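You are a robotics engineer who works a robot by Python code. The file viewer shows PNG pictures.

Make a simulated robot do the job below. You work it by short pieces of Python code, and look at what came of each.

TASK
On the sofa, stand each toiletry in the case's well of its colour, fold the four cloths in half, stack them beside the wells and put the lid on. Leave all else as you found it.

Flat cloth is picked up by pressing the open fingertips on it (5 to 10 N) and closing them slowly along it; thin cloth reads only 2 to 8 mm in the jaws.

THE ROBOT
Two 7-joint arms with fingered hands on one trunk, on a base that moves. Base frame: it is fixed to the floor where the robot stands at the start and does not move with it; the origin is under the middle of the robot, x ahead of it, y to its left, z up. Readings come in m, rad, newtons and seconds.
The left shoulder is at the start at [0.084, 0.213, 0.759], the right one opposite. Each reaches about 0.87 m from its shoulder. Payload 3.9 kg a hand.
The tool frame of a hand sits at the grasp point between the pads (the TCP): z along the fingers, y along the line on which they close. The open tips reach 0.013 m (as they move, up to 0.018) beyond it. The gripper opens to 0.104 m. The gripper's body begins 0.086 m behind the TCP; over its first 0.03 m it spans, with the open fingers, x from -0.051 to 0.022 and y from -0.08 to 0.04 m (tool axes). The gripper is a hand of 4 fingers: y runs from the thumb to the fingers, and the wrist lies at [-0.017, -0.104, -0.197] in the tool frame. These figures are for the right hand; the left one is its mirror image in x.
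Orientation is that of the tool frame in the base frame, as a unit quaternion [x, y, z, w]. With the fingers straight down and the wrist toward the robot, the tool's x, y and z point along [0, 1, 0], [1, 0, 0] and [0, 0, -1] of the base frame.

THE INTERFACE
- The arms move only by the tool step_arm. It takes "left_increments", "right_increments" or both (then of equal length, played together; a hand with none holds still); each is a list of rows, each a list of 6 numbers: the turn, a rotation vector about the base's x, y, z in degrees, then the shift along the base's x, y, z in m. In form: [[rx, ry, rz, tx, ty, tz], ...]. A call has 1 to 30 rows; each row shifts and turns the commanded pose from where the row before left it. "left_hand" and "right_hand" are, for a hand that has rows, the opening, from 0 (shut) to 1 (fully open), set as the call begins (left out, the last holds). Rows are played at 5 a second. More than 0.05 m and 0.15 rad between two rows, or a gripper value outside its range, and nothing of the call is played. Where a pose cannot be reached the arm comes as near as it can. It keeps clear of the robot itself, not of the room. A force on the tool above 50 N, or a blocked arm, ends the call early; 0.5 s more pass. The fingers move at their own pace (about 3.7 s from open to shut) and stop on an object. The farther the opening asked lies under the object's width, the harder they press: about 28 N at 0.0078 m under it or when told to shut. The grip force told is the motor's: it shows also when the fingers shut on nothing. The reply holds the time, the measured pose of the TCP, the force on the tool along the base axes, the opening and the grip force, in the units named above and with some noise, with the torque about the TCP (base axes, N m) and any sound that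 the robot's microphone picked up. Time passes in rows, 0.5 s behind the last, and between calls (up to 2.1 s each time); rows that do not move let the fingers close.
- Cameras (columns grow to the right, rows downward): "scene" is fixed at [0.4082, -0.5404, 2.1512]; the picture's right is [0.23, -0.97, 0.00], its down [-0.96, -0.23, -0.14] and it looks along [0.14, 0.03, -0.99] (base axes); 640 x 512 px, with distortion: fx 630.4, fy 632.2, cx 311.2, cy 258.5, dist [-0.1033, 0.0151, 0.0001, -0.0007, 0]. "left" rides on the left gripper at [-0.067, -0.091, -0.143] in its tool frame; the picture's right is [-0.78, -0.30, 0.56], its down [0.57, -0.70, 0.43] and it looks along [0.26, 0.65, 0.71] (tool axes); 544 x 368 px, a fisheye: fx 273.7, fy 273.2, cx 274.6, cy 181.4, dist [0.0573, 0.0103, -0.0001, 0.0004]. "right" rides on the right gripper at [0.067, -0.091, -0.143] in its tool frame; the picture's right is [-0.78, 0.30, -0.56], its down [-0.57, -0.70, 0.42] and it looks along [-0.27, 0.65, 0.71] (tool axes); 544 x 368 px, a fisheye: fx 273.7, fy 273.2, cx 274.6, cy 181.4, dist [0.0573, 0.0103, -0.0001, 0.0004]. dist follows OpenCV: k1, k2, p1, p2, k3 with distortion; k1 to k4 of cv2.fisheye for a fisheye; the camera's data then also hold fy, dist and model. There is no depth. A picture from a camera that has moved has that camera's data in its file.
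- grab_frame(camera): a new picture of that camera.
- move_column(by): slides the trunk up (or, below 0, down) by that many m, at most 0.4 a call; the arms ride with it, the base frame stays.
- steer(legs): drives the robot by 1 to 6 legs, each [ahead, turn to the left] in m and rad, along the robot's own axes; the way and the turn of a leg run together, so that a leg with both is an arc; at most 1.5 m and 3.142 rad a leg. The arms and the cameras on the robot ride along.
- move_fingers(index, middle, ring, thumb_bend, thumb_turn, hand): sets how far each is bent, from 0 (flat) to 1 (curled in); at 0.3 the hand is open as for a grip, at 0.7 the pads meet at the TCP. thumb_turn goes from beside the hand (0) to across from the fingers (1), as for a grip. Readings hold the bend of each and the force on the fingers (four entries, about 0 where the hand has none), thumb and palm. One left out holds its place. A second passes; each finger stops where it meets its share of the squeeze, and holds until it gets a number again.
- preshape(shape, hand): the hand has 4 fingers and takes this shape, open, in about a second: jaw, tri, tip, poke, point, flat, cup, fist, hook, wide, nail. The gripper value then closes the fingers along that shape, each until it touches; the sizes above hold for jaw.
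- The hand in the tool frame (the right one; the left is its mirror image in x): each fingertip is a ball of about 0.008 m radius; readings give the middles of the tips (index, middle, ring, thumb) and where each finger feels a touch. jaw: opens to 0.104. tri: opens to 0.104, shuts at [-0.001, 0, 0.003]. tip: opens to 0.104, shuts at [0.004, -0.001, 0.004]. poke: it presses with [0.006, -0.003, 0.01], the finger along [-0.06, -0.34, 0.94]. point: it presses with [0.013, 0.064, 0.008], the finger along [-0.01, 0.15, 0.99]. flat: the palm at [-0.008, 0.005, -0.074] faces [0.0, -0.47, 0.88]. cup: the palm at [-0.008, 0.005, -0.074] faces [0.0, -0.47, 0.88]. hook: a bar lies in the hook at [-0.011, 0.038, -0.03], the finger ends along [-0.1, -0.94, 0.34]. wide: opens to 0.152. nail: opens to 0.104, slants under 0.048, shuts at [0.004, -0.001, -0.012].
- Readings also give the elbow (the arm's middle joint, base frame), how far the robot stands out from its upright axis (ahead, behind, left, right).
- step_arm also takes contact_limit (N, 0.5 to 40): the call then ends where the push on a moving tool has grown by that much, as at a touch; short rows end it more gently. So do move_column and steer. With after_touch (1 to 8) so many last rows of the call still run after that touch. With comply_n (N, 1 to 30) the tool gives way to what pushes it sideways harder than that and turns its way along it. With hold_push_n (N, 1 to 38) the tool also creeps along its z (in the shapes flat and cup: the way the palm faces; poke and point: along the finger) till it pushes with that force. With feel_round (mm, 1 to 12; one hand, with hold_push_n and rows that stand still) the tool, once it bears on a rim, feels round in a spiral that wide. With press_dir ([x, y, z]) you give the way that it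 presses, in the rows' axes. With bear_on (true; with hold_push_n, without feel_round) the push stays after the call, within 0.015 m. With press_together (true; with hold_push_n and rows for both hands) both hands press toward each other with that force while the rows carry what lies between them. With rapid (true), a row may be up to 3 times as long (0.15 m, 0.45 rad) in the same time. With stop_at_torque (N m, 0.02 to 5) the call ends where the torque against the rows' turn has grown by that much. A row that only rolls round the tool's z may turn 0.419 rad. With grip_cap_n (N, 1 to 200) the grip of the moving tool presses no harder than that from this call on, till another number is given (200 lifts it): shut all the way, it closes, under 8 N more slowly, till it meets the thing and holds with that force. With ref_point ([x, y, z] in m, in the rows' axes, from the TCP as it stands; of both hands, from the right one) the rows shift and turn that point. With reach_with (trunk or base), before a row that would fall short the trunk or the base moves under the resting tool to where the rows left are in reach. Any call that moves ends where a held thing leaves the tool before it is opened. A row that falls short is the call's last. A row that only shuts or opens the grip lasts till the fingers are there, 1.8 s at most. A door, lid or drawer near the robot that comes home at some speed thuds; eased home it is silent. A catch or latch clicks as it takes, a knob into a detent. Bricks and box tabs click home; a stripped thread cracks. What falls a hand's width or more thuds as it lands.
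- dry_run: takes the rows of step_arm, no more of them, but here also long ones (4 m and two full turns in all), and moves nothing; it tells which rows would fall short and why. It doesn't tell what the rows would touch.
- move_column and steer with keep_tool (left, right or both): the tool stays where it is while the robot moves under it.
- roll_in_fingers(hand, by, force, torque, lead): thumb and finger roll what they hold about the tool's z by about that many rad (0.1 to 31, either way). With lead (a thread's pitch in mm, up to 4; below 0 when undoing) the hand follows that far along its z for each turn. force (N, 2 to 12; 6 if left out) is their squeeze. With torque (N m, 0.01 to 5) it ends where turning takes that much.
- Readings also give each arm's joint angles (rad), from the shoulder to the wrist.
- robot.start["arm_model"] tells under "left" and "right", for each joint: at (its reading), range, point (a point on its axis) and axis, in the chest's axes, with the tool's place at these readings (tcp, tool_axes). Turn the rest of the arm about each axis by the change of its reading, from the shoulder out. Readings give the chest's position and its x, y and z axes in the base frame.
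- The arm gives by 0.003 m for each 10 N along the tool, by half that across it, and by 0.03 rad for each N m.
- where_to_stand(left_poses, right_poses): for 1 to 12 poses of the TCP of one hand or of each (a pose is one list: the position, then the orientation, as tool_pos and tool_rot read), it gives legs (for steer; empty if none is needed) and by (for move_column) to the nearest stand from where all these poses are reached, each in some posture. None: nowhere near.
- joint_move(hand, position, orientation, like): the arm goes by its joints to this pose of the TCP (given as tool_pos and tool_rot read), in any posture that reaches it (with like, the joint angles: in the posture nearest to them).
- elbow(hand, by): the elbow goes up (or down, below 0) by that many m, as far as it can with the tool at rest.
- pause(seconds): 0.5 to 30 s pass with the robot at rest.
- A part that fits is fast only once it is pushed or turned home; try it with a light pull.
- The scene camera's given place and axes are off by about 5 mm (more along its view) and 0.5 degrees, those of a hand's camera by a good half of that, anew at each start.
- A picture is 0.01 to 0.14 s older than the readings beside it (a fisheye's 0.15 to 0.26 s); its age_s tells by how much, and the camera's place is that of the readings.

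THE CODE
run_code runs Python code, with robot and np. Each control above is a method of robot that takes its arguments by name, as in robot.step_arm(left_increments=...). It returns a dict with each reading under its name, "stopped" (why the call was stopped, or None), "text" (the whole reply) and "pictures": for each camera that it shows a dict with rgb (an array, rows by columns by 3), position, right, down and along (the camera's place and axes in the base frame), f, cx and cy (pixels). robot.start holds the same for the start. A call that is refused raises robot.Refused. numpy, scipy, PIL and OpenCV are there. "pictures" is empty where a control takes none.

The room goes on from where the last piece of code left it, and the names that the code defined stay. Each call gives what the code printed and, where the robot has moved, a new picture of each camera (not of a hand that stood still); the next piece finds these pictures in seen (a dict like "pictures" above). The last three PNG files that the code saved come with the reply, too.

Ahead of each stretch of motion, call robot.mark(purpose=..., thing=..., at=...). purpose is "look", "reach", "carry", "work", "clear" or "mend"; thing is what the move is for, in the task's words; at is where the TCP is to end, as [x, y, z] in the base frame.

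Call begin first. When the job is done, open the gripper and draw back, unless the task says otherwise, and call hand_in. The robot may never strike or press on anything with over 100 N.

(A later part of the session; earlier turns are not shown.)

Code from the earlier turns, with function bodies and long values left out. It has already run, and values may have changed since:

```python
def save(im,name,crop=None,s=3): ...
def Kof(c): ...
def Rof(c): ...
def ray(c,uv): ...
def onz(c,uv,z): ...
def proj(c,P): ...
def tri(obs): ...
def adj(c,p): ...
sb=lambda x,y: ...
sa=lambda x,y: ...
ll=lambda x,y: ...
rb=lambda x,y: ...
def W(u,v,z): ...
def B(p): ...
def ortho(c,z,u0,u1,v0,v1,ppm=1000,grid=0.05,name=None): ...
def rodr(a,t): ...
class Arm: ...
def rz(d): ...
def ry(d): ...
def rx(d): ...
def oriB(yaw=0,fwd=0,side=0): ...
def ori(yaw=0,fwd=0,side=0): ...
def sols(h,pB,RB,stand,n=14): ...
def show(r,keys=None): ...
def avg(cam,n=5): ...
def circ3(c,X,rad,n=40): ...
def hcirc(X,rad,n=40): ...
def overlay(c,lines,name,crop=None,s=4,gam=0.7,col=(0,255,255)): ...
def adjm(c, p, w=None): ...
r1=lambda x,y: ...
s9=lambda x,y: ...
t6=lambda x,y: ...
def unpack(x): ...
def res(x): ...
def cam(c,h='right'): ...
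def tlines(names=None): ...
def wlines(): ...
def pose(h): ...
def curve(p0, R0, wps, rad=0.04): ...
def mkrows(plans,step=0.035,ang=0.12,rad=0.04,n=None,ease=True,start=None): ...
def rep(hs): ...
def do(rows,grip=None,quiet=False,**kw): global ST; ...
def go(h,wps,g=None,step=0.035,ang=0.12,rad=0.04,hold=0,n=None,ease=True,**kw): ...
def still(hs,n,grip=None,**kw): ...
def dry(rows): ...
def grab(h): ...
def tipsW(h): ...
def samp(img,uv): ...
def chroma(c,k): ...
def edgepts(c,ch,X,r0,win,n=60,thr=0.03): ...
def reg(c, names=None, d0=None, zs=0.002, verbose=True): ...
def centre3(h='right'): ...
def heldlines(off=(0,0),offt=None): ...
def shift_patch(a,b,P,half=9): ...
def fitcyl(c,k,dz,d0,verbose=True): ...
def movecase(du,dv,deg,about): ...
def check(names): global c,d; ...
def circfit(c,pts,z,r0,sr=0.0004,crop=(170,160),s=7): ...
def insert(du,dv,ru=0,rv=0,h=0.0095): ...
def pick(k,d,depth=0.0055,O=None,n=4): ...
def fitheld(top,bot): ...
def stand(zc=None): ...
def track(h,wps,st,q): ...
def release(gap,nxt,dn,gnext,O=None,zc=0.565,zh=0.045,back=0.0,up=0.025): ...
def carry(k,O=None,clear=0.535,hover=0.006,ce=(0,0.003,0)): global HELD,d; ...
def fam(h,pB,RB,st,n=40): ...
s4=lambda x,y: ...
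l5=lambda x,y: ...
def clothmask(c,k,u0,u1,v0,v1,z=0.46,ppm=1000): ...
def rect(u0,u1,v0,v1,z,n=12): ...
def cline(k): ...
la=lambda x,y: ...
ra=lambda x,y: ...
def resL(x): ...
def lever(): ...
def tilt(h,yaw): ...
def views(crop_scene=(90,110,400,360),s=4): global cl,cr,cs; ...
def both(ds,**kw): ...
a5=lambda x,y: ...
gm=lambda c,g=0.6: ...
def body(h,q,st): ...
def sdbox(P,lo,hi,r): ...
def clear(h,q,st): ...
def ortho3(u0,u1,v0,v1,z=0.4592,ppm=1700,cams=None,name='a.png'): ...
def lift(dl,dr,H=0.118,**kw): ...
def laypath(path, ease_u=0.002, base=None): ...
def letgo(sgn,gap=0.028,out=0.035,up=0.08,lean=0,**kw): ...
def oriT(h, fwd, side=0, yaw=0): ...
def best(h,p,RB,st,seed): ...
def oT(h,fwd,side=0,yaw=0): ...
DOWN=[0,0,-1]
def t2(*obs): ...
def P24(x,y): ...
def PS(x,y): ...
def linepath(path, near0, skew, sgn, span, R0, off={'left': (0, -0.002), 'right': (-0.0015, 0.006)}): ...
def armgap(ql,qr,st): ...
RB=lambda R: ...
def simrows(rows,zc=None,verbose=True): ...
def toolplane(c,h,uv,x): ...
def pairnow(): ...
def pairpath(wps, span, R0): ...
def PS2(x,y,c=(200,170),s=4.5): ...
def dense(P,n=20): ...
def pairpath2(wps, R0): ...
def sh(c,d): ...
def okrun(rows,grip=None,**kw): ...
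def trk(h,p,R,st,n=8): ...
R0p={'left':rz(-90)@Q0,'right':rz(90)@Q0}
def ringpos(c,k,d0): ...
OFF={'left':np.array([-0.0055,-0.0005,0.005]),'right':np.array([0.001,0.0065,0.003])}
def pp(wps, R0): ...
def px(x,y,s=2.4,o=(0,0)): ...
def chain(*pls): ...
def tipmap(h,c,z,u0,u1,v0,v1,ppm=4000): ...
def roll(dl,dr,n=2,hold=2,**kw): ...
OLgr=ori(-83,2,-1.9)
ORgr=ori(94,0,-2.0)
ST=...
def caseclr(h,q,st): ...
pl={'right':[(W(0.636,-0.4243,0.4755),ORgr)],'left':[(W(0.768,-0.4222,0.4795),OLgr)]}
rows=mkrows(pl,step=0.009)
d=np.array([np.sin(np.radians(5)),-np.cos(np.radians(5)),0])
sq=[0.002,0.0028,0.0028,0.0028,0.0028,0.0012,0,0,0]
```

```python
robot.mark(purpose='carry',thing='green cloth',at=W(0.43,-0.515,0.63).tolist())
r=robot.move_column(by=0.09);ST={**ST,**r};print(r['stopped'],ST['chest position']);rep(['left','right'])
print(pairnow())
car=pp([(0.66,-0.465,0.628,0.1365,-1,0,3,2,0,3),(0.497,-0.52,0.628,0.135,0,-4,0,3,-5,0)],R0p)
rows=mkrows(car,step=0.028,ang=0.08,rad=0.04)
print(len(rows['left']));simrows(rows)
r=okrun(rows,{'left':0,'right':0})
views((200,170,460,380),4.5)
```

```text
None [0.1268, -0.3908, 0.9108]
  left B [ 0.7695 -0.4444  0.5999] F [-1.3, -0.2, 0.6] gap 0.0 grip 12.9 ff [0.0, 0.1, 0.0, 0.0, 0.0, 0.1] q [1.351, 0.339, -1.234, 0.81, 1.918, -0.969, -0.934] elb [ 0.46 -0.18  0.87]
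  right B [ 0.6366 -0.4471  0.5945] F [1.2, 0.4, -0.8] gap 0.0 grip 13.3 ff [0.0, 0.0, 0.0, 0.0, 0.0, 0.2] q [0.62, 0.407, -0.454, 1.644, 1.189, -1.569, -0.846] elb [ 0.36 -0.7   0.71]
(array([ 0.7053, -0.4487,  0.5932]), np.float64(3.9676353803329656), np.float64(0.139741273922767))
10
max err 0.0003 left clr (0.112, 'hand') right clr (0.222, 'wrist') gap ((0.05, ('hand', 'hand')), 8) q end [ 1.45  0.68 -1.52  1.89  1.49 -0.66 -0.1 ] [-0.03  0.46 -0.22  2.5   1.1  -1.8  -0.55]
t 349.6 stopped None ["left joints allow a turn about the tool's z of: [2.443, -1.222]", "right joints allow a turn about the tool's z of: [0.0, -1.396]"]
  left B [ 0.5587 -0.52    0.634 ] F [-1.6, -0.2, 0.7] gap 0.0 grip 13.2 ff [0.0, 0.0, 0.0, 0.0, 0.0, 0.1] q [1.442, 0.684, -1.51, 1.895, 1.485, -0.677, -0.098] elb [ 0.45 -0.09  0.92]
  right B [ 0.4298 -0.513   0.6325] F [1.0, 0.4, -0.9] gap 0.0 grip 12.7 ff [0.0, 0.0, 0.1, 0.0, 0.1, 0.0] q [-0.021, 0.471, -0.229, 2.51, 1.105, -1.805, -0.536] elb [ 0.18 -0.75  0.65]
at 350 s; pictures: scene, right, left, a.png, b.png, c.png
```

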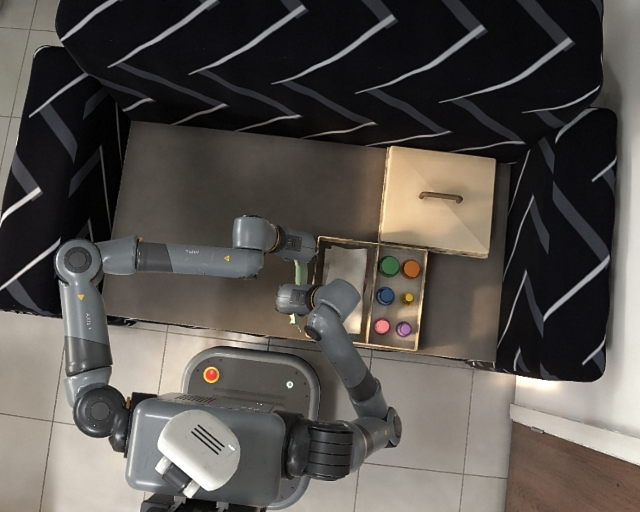

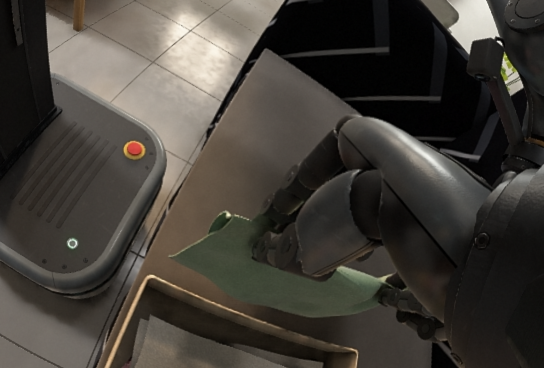

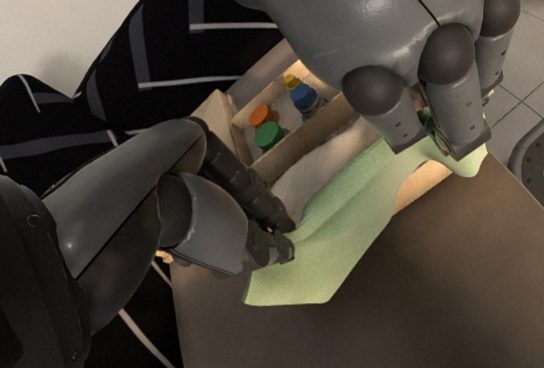

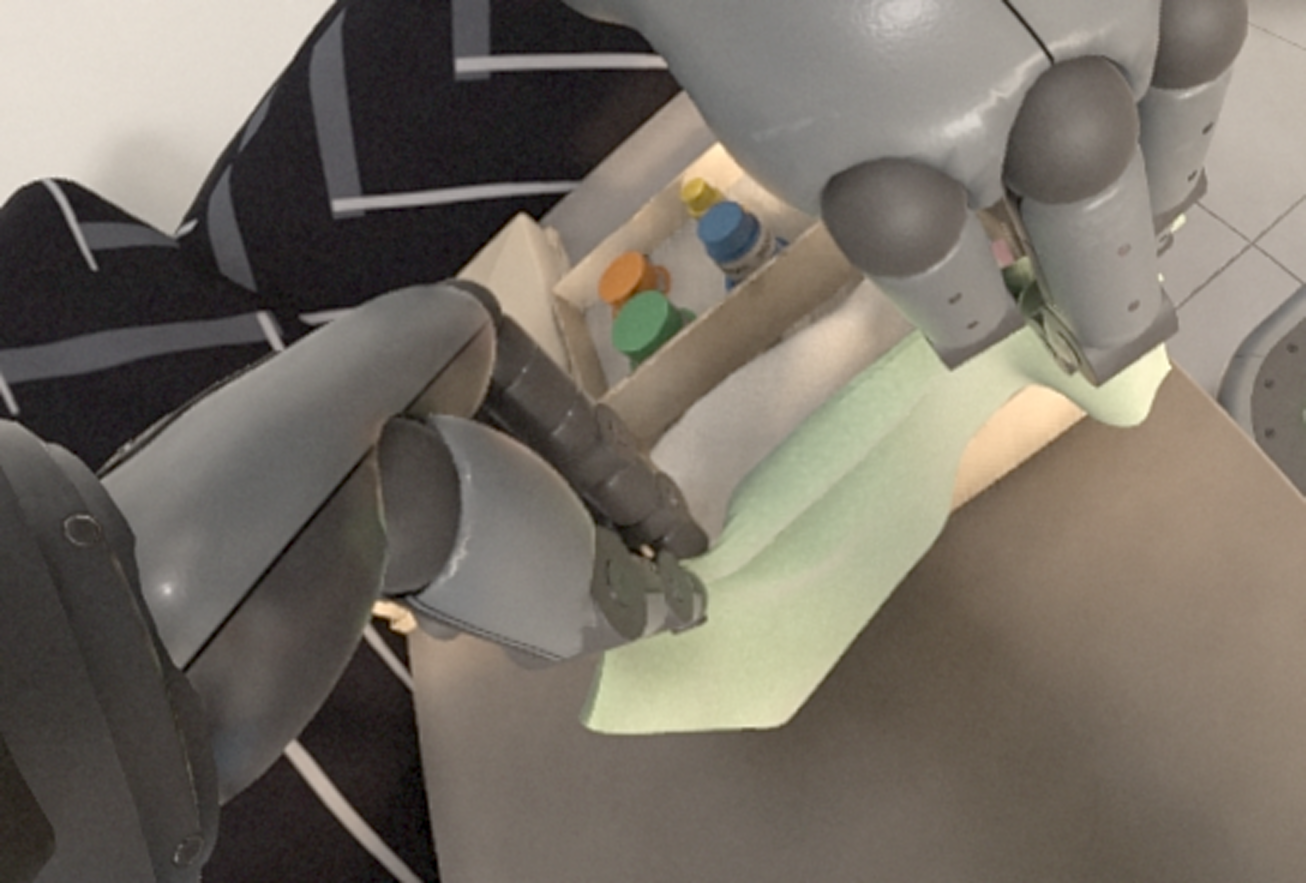

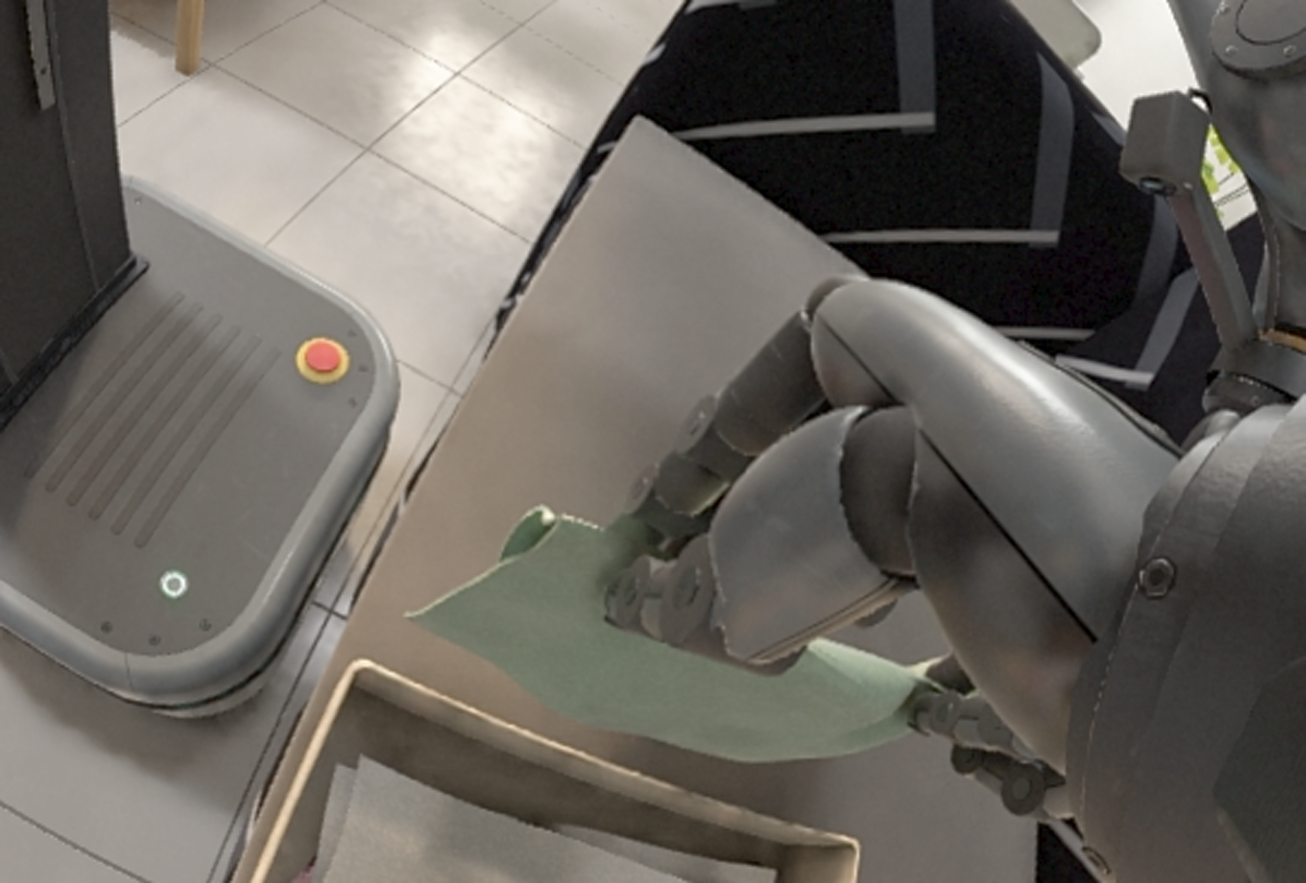

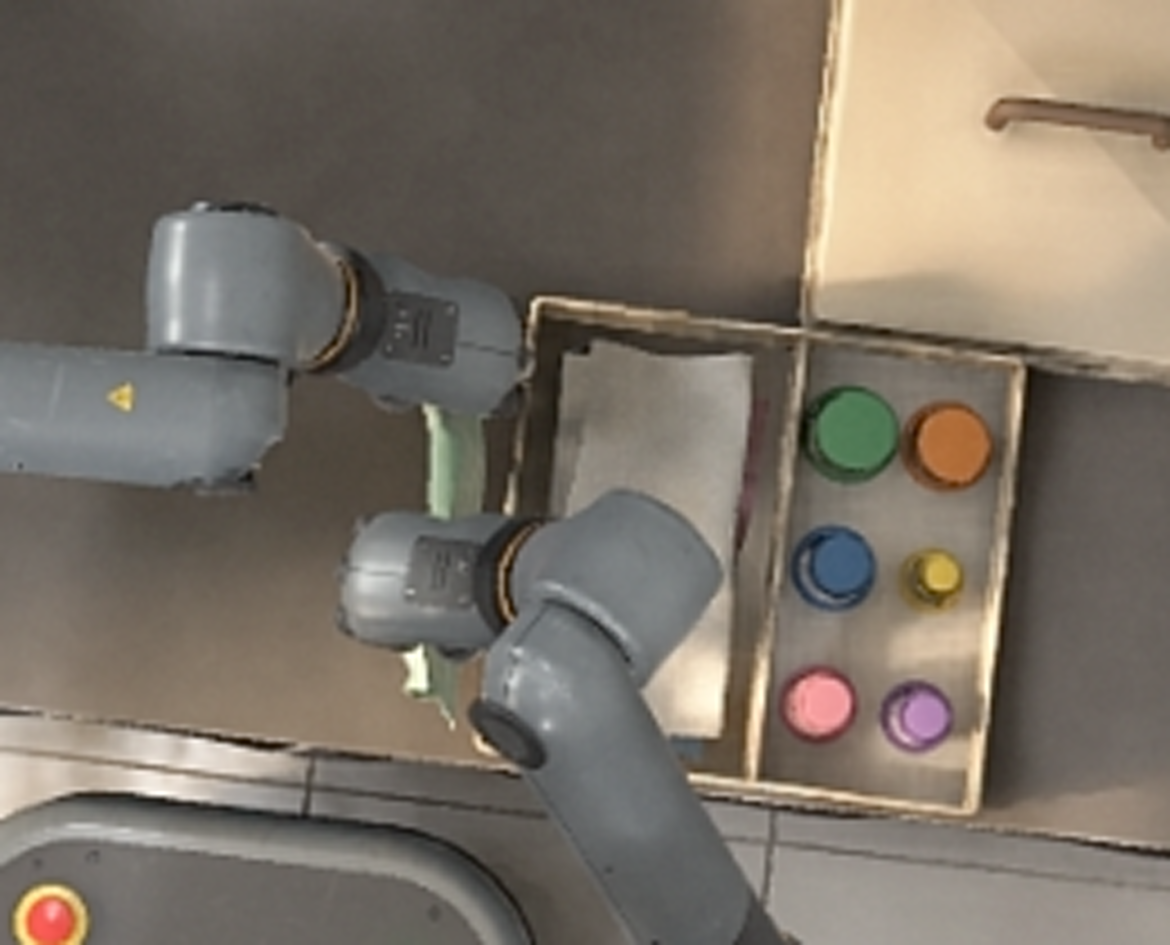

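```python
Sc=cam(avg('scene',8),'scene');CL=sh(cam(avg('left'),'left'),W(*OFF['left']));CR=sh(cam(avg('right'),'right'),W(*OFF['right']))
for z in(0.55,0.54,0.53,0.52):
    print(z,'near',B(onz(CR,np.array([px(405,615)]),z)).round(3),B(onz(Sc,np.array([px(452,727,4.5,(200,170))]),z)).round(3),'far',B(onz(CL,np.array([px(785,722)]),z)).round(3),'mid',B(onz(CL,np.array([px(948,515)]),z)).round(3),B(onz(CR,np.array([px(750,762)]),z)).round(3))
for z in(0.625,0.615,0.605): print(z,'near top',B(onz(CR,np.array([px(545,508)]),z)).round(3),'far top',B(onz(CL,np.array([px(585,725)]),z)).round(3))
print(pairnow())
for fy,lt,ln in((0,3,3),(-10,4,0),(-15,5,-2),(-20,6,-4)):
    lay=pp([(0.501,-0.543,0.612,0.134,0,-4,fy*0.4,3,-10),(0.502,-0.575,0.592,0.1335,0,-4,fy*0.8,lt,-12),(0.502,-0.605,0.569,0.133,ln*0.5,-4,fy,lt,-12),(0.502,-0.648,0.543,0.133,ln,-4,fy,lt,-12),(0.502,-0.68,0.526,0.133,ln,-4,fy,lt,-10)],R0p)
    rows=mkrows(lay,step=0.012,ang=0.07,rad=0.015)
    print(fy,lt,ln,len(rows['left']));simrows(rows)
    print(robot.dry_run(left_increments=rows['left'],right_increments=rows['right'])['text'].split('\nleft fingertips')[0])
```

```text
0.55 near [ 0.381 -0.54   0.55 ] [ 0.384 -0.541  0.55 ] far [ 0.581 -0.486  0.55 ] mid [ 0.497 -0.518  0.55 ] [ 0.53 -0.54  0.55]
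0.54 near [ 0.381 -0.537  0.54 ] [ 0.384 -0.541  0.54 ] far [ 0.586 -0.488  0.54 ] mid [ 0.497 -0.522  0.54 ] [ 0.537 -0.538  0.54 ]
0.53 near [ 0.382 -0.534  0.53 ] [ 0.384 -0.54   0.53 ] far [ 0.59  -0.491  0.53 ] mid [ 0.497 -0.526  0.53 ] [ 0.545 -0.535  0.53 ]
0.52 near [ 0.383 -0.531  0.52 ] [ 0.384 -0.54   0.52 ] far [ 0.594 -0.493  0.52 ] mid [ 0.498 -0.53   0.52 ] [ 0.552 -0.532  0.52 ]
0.625 near top [ 0.397 -0.518  0.625] far top [ 0.605 -0.491  0.625]
0.615 near top [ 0.399 -0.513  0.615] far top [ 0.613 -0.495  0.615]
0.605 near top [ 0.401 -0.507  0.605] far top [ 0.622 -0.5    0.605]
(array([ 0.4965, -0.5195,  0.6292]), np.float64(0.01605433690094285), np.float64(0.1354029832347125))
0 3 3 18
max err 0.0003 left clr (0.163, 'upper') right clr (0.239, 'wrist') gap ((0.049, ('hand', 'hand')), 15) q end [ 1.4  -0.01 -1.57  1.13  1.49 -0.66 -0.19] [-0.27  0.45  0.17  2.2   1.22 -1.76 -1.09]
every row is in reach
-10 4 0 18
max err 0.0003 left clr (0.163, 'upper') right clr (0.25, 'wrist') gap ((0.049, ('hand', 'hand')), 9) q end [ 1.36 -0.02 -1.5   1.07  1.65 -0.7  -0.54] [-0.27  0.47  0.13  2.23  1.17 -1.75 -1.06]
every row is in reach
-15 5 -2 18
max err 0.0003 left clr (0.163, 'upper') right clr (0.257, 'wrist') gap ((0.048, ('hand', 'hand')), 8) q end [ 1.35 -0.03 -1.46  1.05  1.7  -0.72 -0.7 ] [-0.27  0.48  0.11  2.24  1.14 -1.75 -1.05]
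every row is in reach
-20 6 -4 18
max err 0.0003 left clr (0.164, 'upper') right clr (0.264, 'wrist') gap ((0.047, ('hand', 'hand')), 6) q end [ 1.33 -0.03 -1.43  1.03  1.74 -0.75 -0.85] [-0.27  0.49  0.09  2.25  1.1  -1.75 -1.03]
every row is in reach
at 350 s; pictures: scene
```

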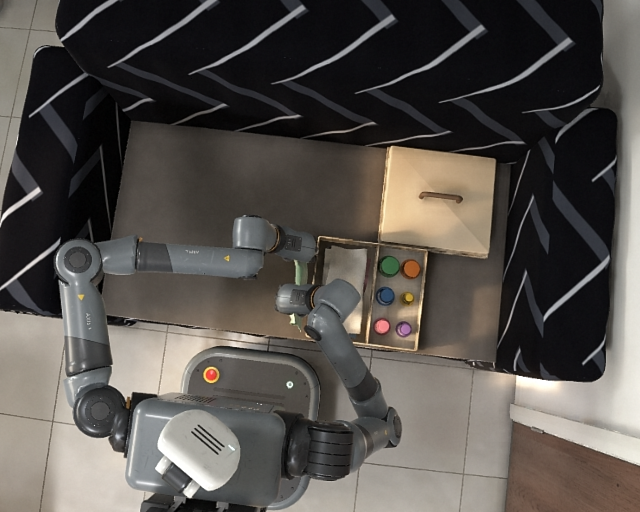

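```python
lay=pp([(0.501,-0.527,0.598,0.134,0,-4,-6,4,-9),(0.502,-0.57,0.586,0.133,0,-4,-13,5,-12),(0.502,-0.605,0.567,0.1325,-1,-4,-15,5,-12),(0.502,-0.648,0.544,0.1325,-2,-4,-15,5,-12)],R0p)
rows=mkrows(lay,step=0.012,ang=0.07,rad=0.015)
print(len(rows['left']));simrows(rows)
robot.mark(purpose='carry',thing='green cloth',at=lay['right'][-1][0].tolist())
r=okrun(rows,{'left':0,'right':0})
views((200,170,460,380),4.5)
```

```text
15
max err 0.0003 left clr (0.16, 'upper') right clr (0.29, 'wrist') gap ((0.048, ('hand', 'hand')), 6) q end [ 1.36  0.13 -1.48  1.26  1.67 -0.71 -0.62] [-0.27  0.54  0.03  2.33  1.14 -1.68 -0.9 ]
t 353.6 stopped None ["left joints allow a turn about the tool's z of: [0.524, -0.175]", "right joints allow a turn about the tool's z of: [1.396, -1.396]"]
  left B [ 0.5621 -0.6485  0.549 ] F [-1.3, 0.2, 0.2] gap 0.0 grip 13.6 ff [0.1, 0.0, 0.0, 0.0, 0.1, 0.0] q [1.358, 0.131, -1.478, 1.262, 1.667, -0.716, -0.62] elb [ 0.45 -0.24  0.85]
  right B [ 0.4371 -0.642   0.5466] F [0.9, 0.8, -0.9] gap 0.0 grip 13.0 ff [0.0, 0.0, 0.0, 0.0, 0.1, 0.1] q [-0.281, 0.614, 0.017, 2.328, 1.182, -1.616, -0.876] elb [ 0.1  -0.79  0.68]
at 354 s; pictures: scene, right, left, a.png, b.png, c.png
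```

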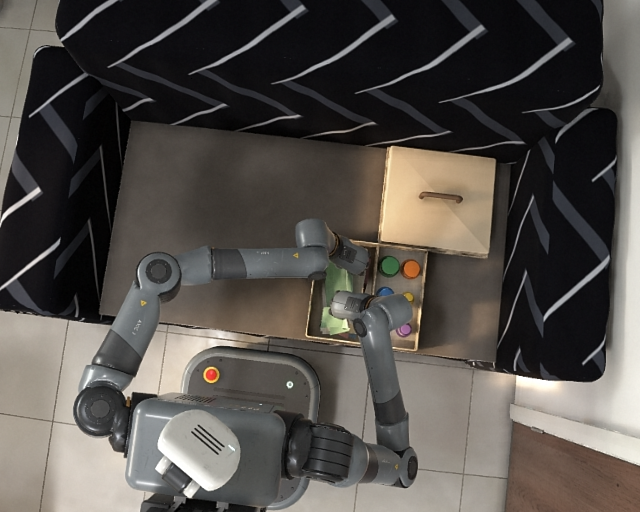

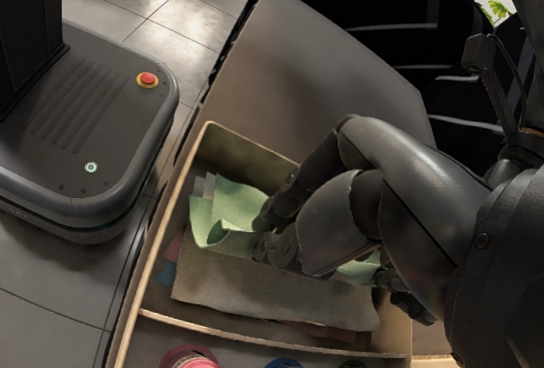

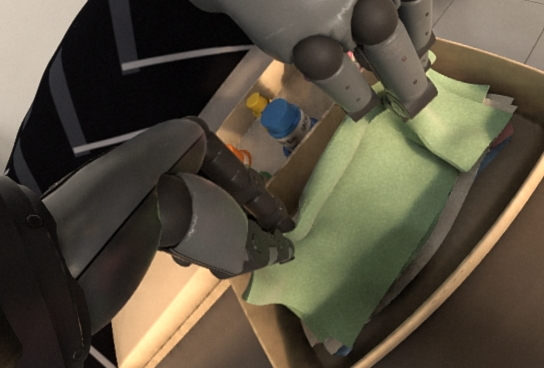

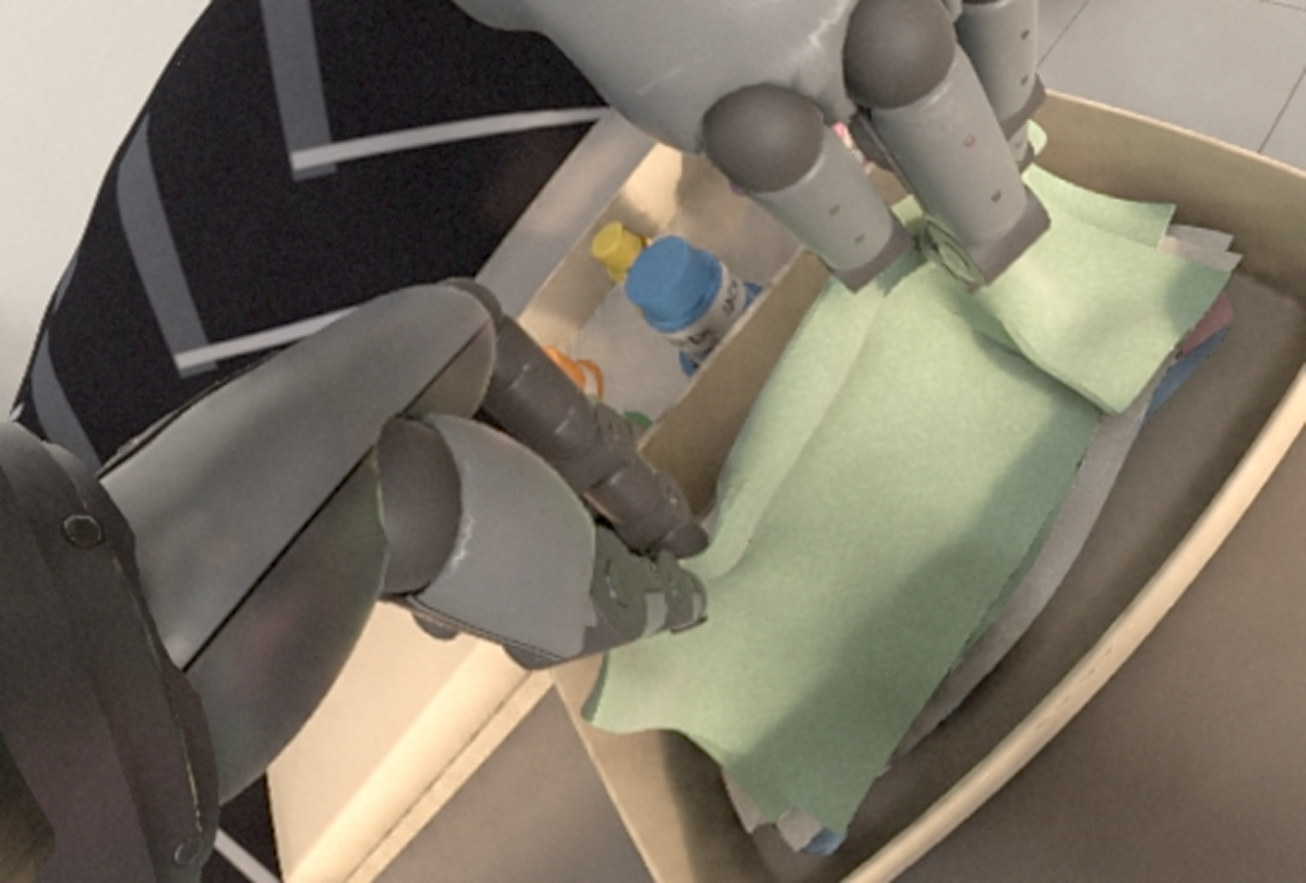

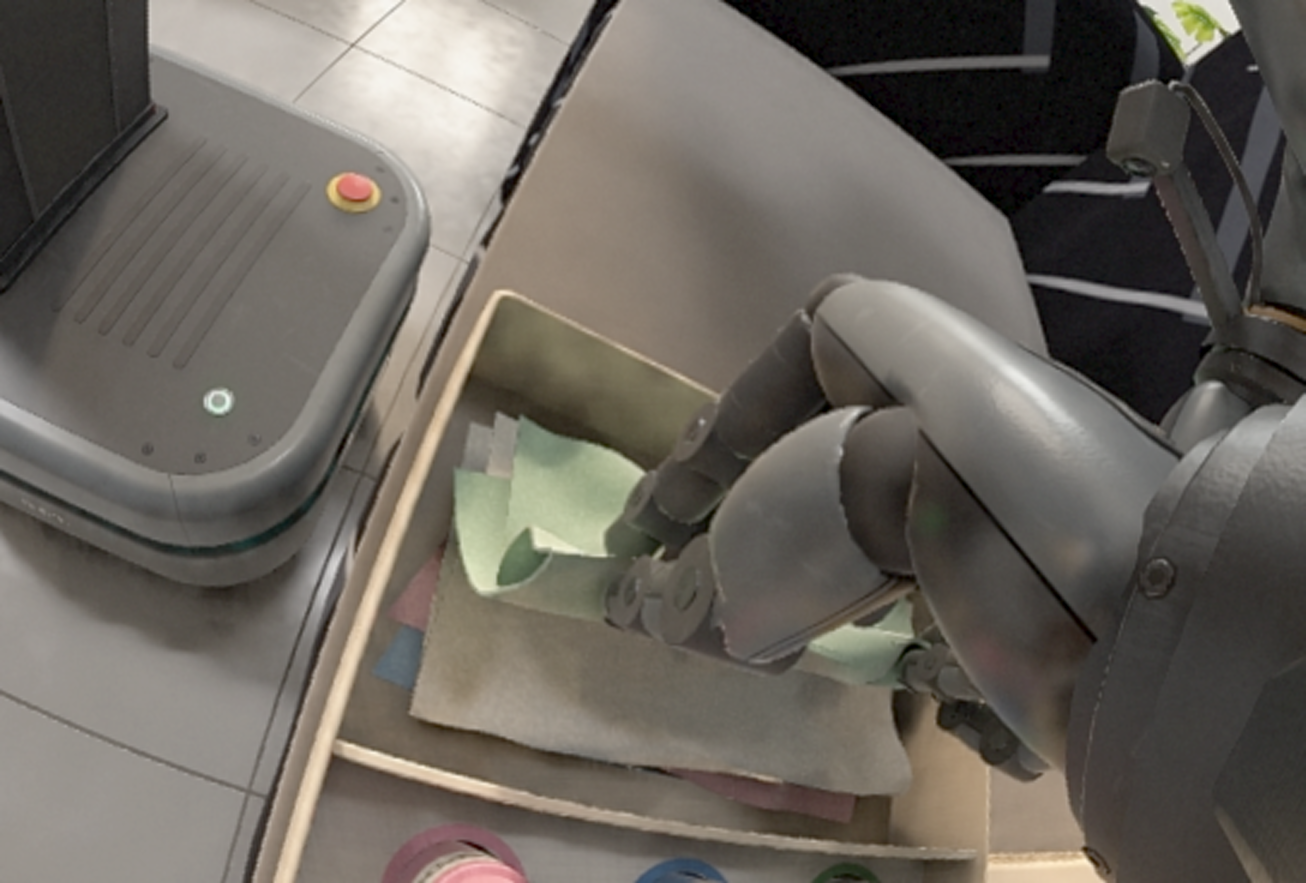

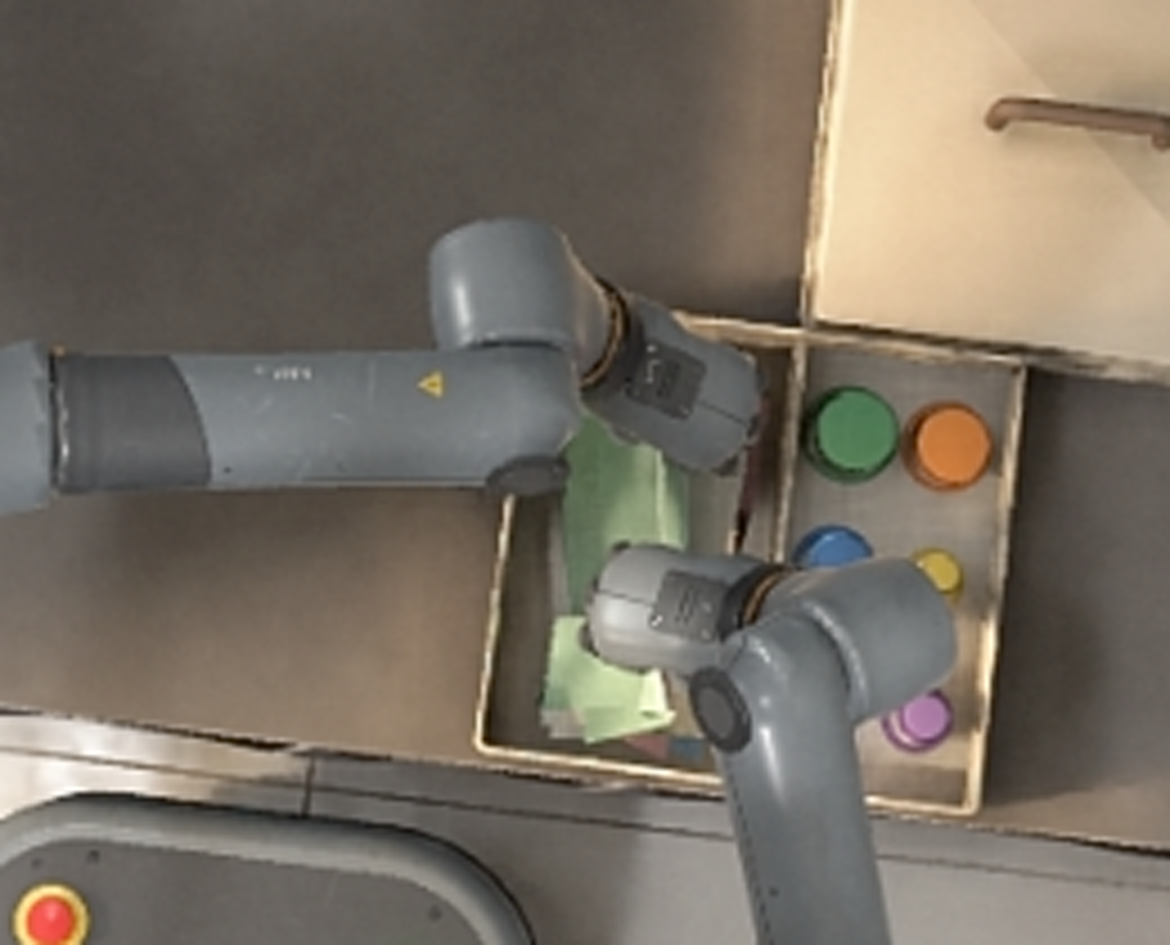

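```python
lay=pp([(0.502,-0.664,0.533,0.133,-2,-4,-17,5,-3),(0.502,-0.675,0.525,0.133,-2,-4,-18,5,6)],R0p)
rows=mkrows(lay,step=0.008,ang=0.06,rad=0.01)
print(len(rows['left']));simrows(rows)
robot.mark(purpose='carry',thing='green cloth',at=lay['right'][-1][0].tolist())
r=okrun(rows,{'left':0,'right':0})
views((200,170,460,380),4.5)
```

```text
7
max err 0.0002 left clr (0.231, 'upper') right clr (0.265, 'wrist') gap ((0.043, ('hand', 'hand')), 6) q end [ 1.33 -0.03 -1.44  1.03  1.72 -0.77 -0.79] [-0.19  0.69  0.01  2.17  1.34 -1.73 -1.18]
t 355.4 stopped None ["left joints allow a turn about the tool's z of: [0.175, -0.175]", "right joints allow a turn about the tool's z of: [2.094, -1.047]"]
  left B [ 0.5635 -0.6755  0.5297] F [-0.9, -0.3, 0.5] gap 0.0 grip 13.2 ff [0.0, 0.0, 0.0, 0.0, 0.1, 0.0] q [1.326, -0.028, -1.431, 1.033, 1.712, -0.764, -0.785] elb [ 0.43 -0.28  0.83]
  right B [ 0.4369 -0.6674  0.5282] F [0.2, 0.2, -0.4] gap 0.0 grip 13.4 ff [0.0, 0.1, 0.1, 0.1, 0.1, 0.0] q [-0.194, 0.695, 0.002, 2.173, 1.342, -1.719, -1.175] elb [ 0.13 -0.81  0.69]
at 355 s; pictures: scene, right, left, a.png, b.png, c.png
```

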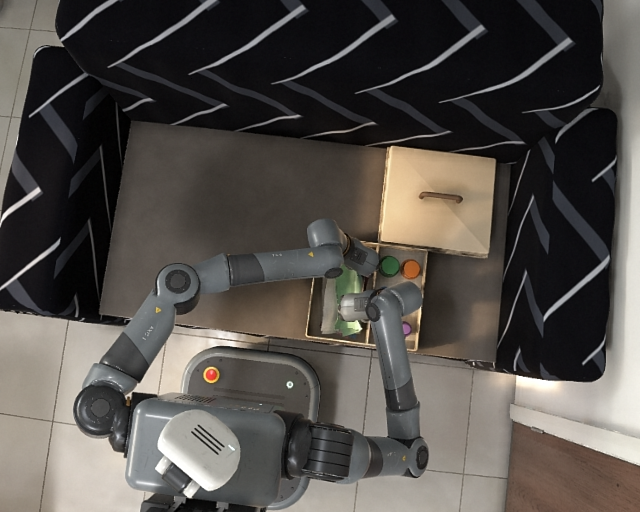

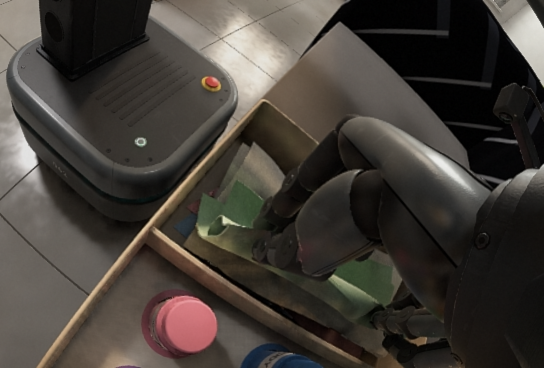

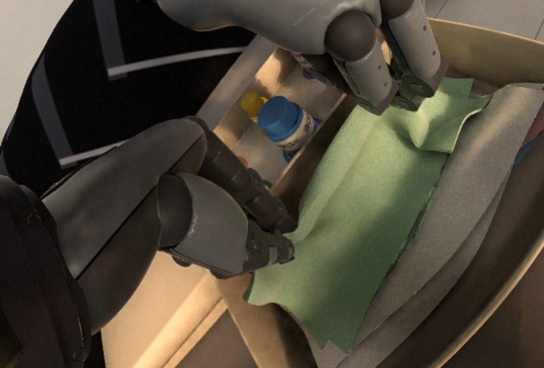

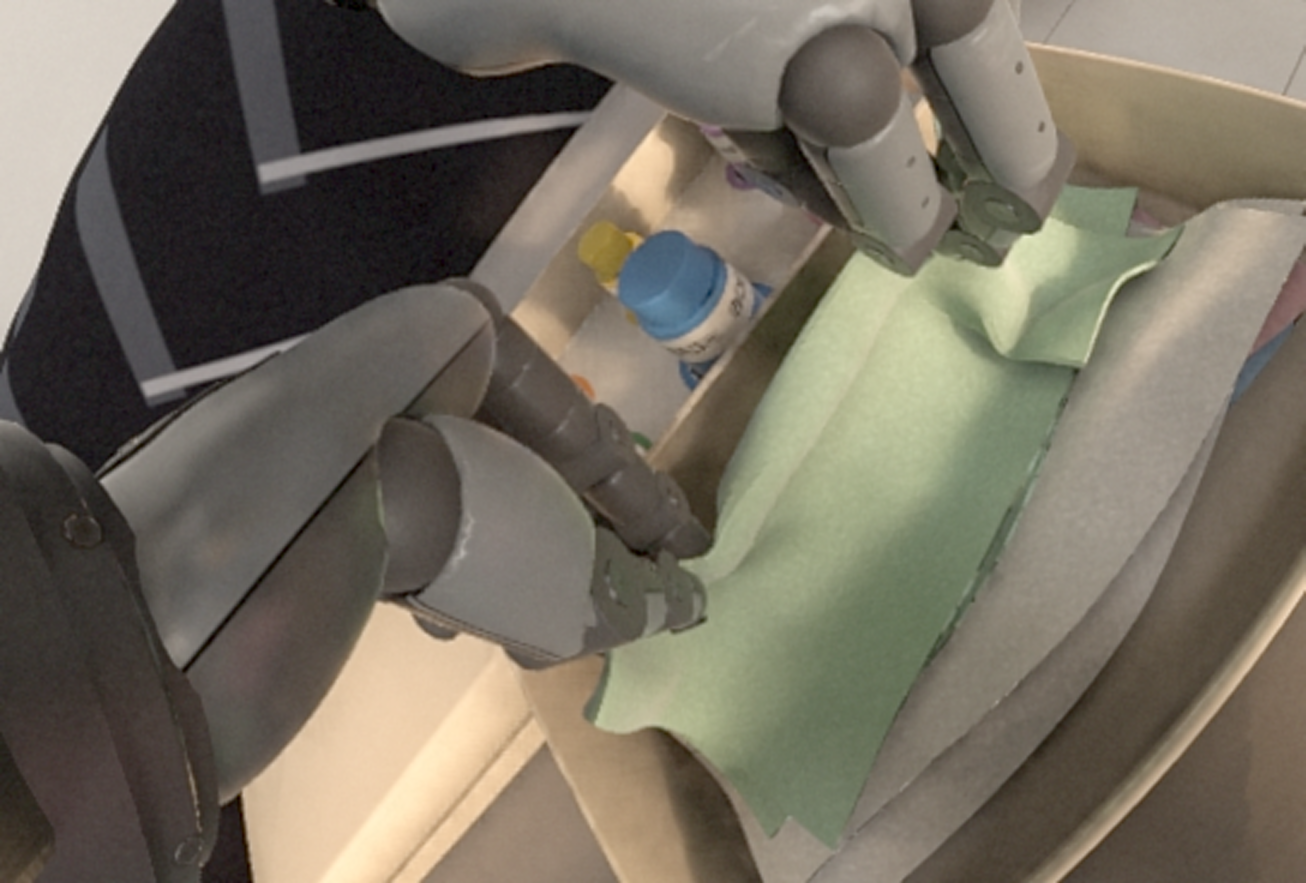

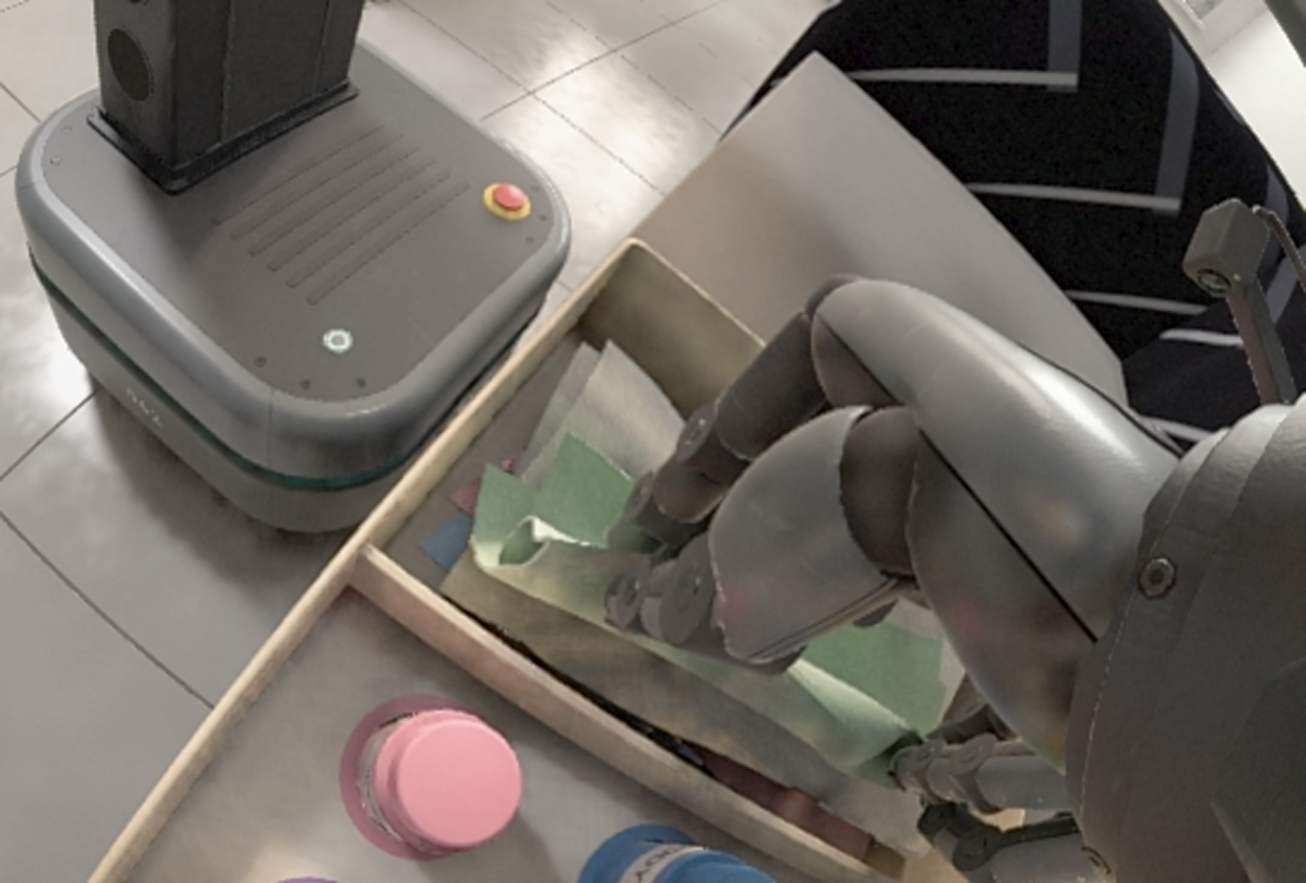

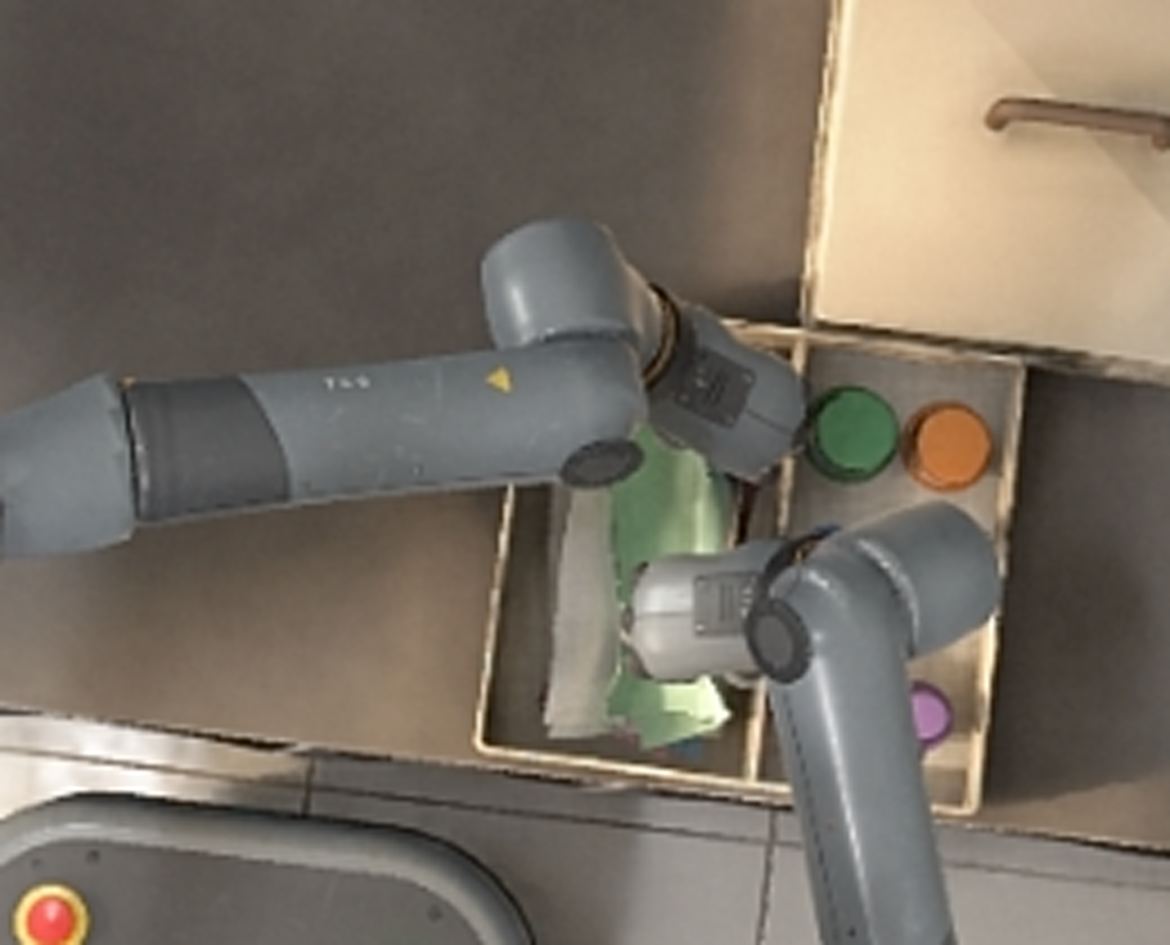

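```python
Sc=cam(avg('scene',8),'scene');CL=sh(cam(avg('left'),'left'),W(*OFF['left']));CR=sh(cam(avg('right'),'right'),W(*OFF['right']))
so=(200,170)
print('top near',t2((CL,px(1185,225)),(CR,px(570,432))))
print('bot near',t2((CL,px(1138,187)),(CR,px(487,464))),t2((CL,px(1138,187)),(Sc,px(642,748,4.5,so))))
print('grey near',t2((CL,px(1304,203)),(CR,px(608,340))))
print('caseNL',t2((CR,px(633,240)),(Sc,px(478,746,4.5,so))))
for z in(0.50,0.49,0.48,0.47):
    print(z,[B(onz(CL,np.array([px(*p)]),z)).round(3)[:2] for p in((837,848),(772,838),(1087,365),(1000,540))],B(onz(CR,np.array([px(945,640)]),z)).round(3),B(onz(Sc,np.array([px(610,530,4.5,so)]),z)).round(3))
overlay(CL,[],'a.png',(230,50,544,368),4,0.7);overlay(CR,[],'b.png',(160,120,420,368),5,0.6)
ortho3(0.36,0.66,-0.73,-0.54,z=0.488,ppm=2600,cams=(Sc,CL,CR),name='c.png')
```

```text
top near (array([ 0.4   , -0.6279,  0.4845]), [0.0011, 0.0011])
bot near (array([ 0.3841, -0.6525,  0.4732]), [0.0011, 0.0011]) (array([ 0.3872, -0.6512,  0.4761]), [0.0003, 0.0003])
grey near (array([ 0.3904, -0.5967,  0.5003]), [0.0016, 0.0016])
caseNL (array([ 0.3736, -0.5564,  0.5138]), [0.002, 0.002])
0.5 [array([ 0.589, -0.595]), array([ 0.601, -0.609]), array([ 0.46 , -0.625]), array([ 0.509, -0.617])] [ 0.58  -0.604  0.5  ] [ 0.509 -0.616  0.5  ]
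0.49 [array([ 0.593, -0.597]), array([ 0.607, -0.611]), array([ 0.457, -0.629]), array([ 0.508, -0.62 ])] [ 0.591 -0.595  0.49 ] [ 0.51  -0.617  0.49 ]
0.48 [array([ 0.598, -0.599]), array([ 0.612, -0.614]), array([ 0.453, -0.633]), array([ 0.507, -0.623])] [ 0.602 -0.585  0.48 ] [ 0.511 -0.617  0.48 ]
0.47 [array([ 0.602, -0.601]), array([ 0.617, -0.617]), array([ 0.449, -0.636]), array([ 0.506, -0.627])] [ 0.613 -0.576  0.47 ] [ 0.512 -0.617  0.47 ]
at 355 s; pictures: a.png, b.png, c.png
```

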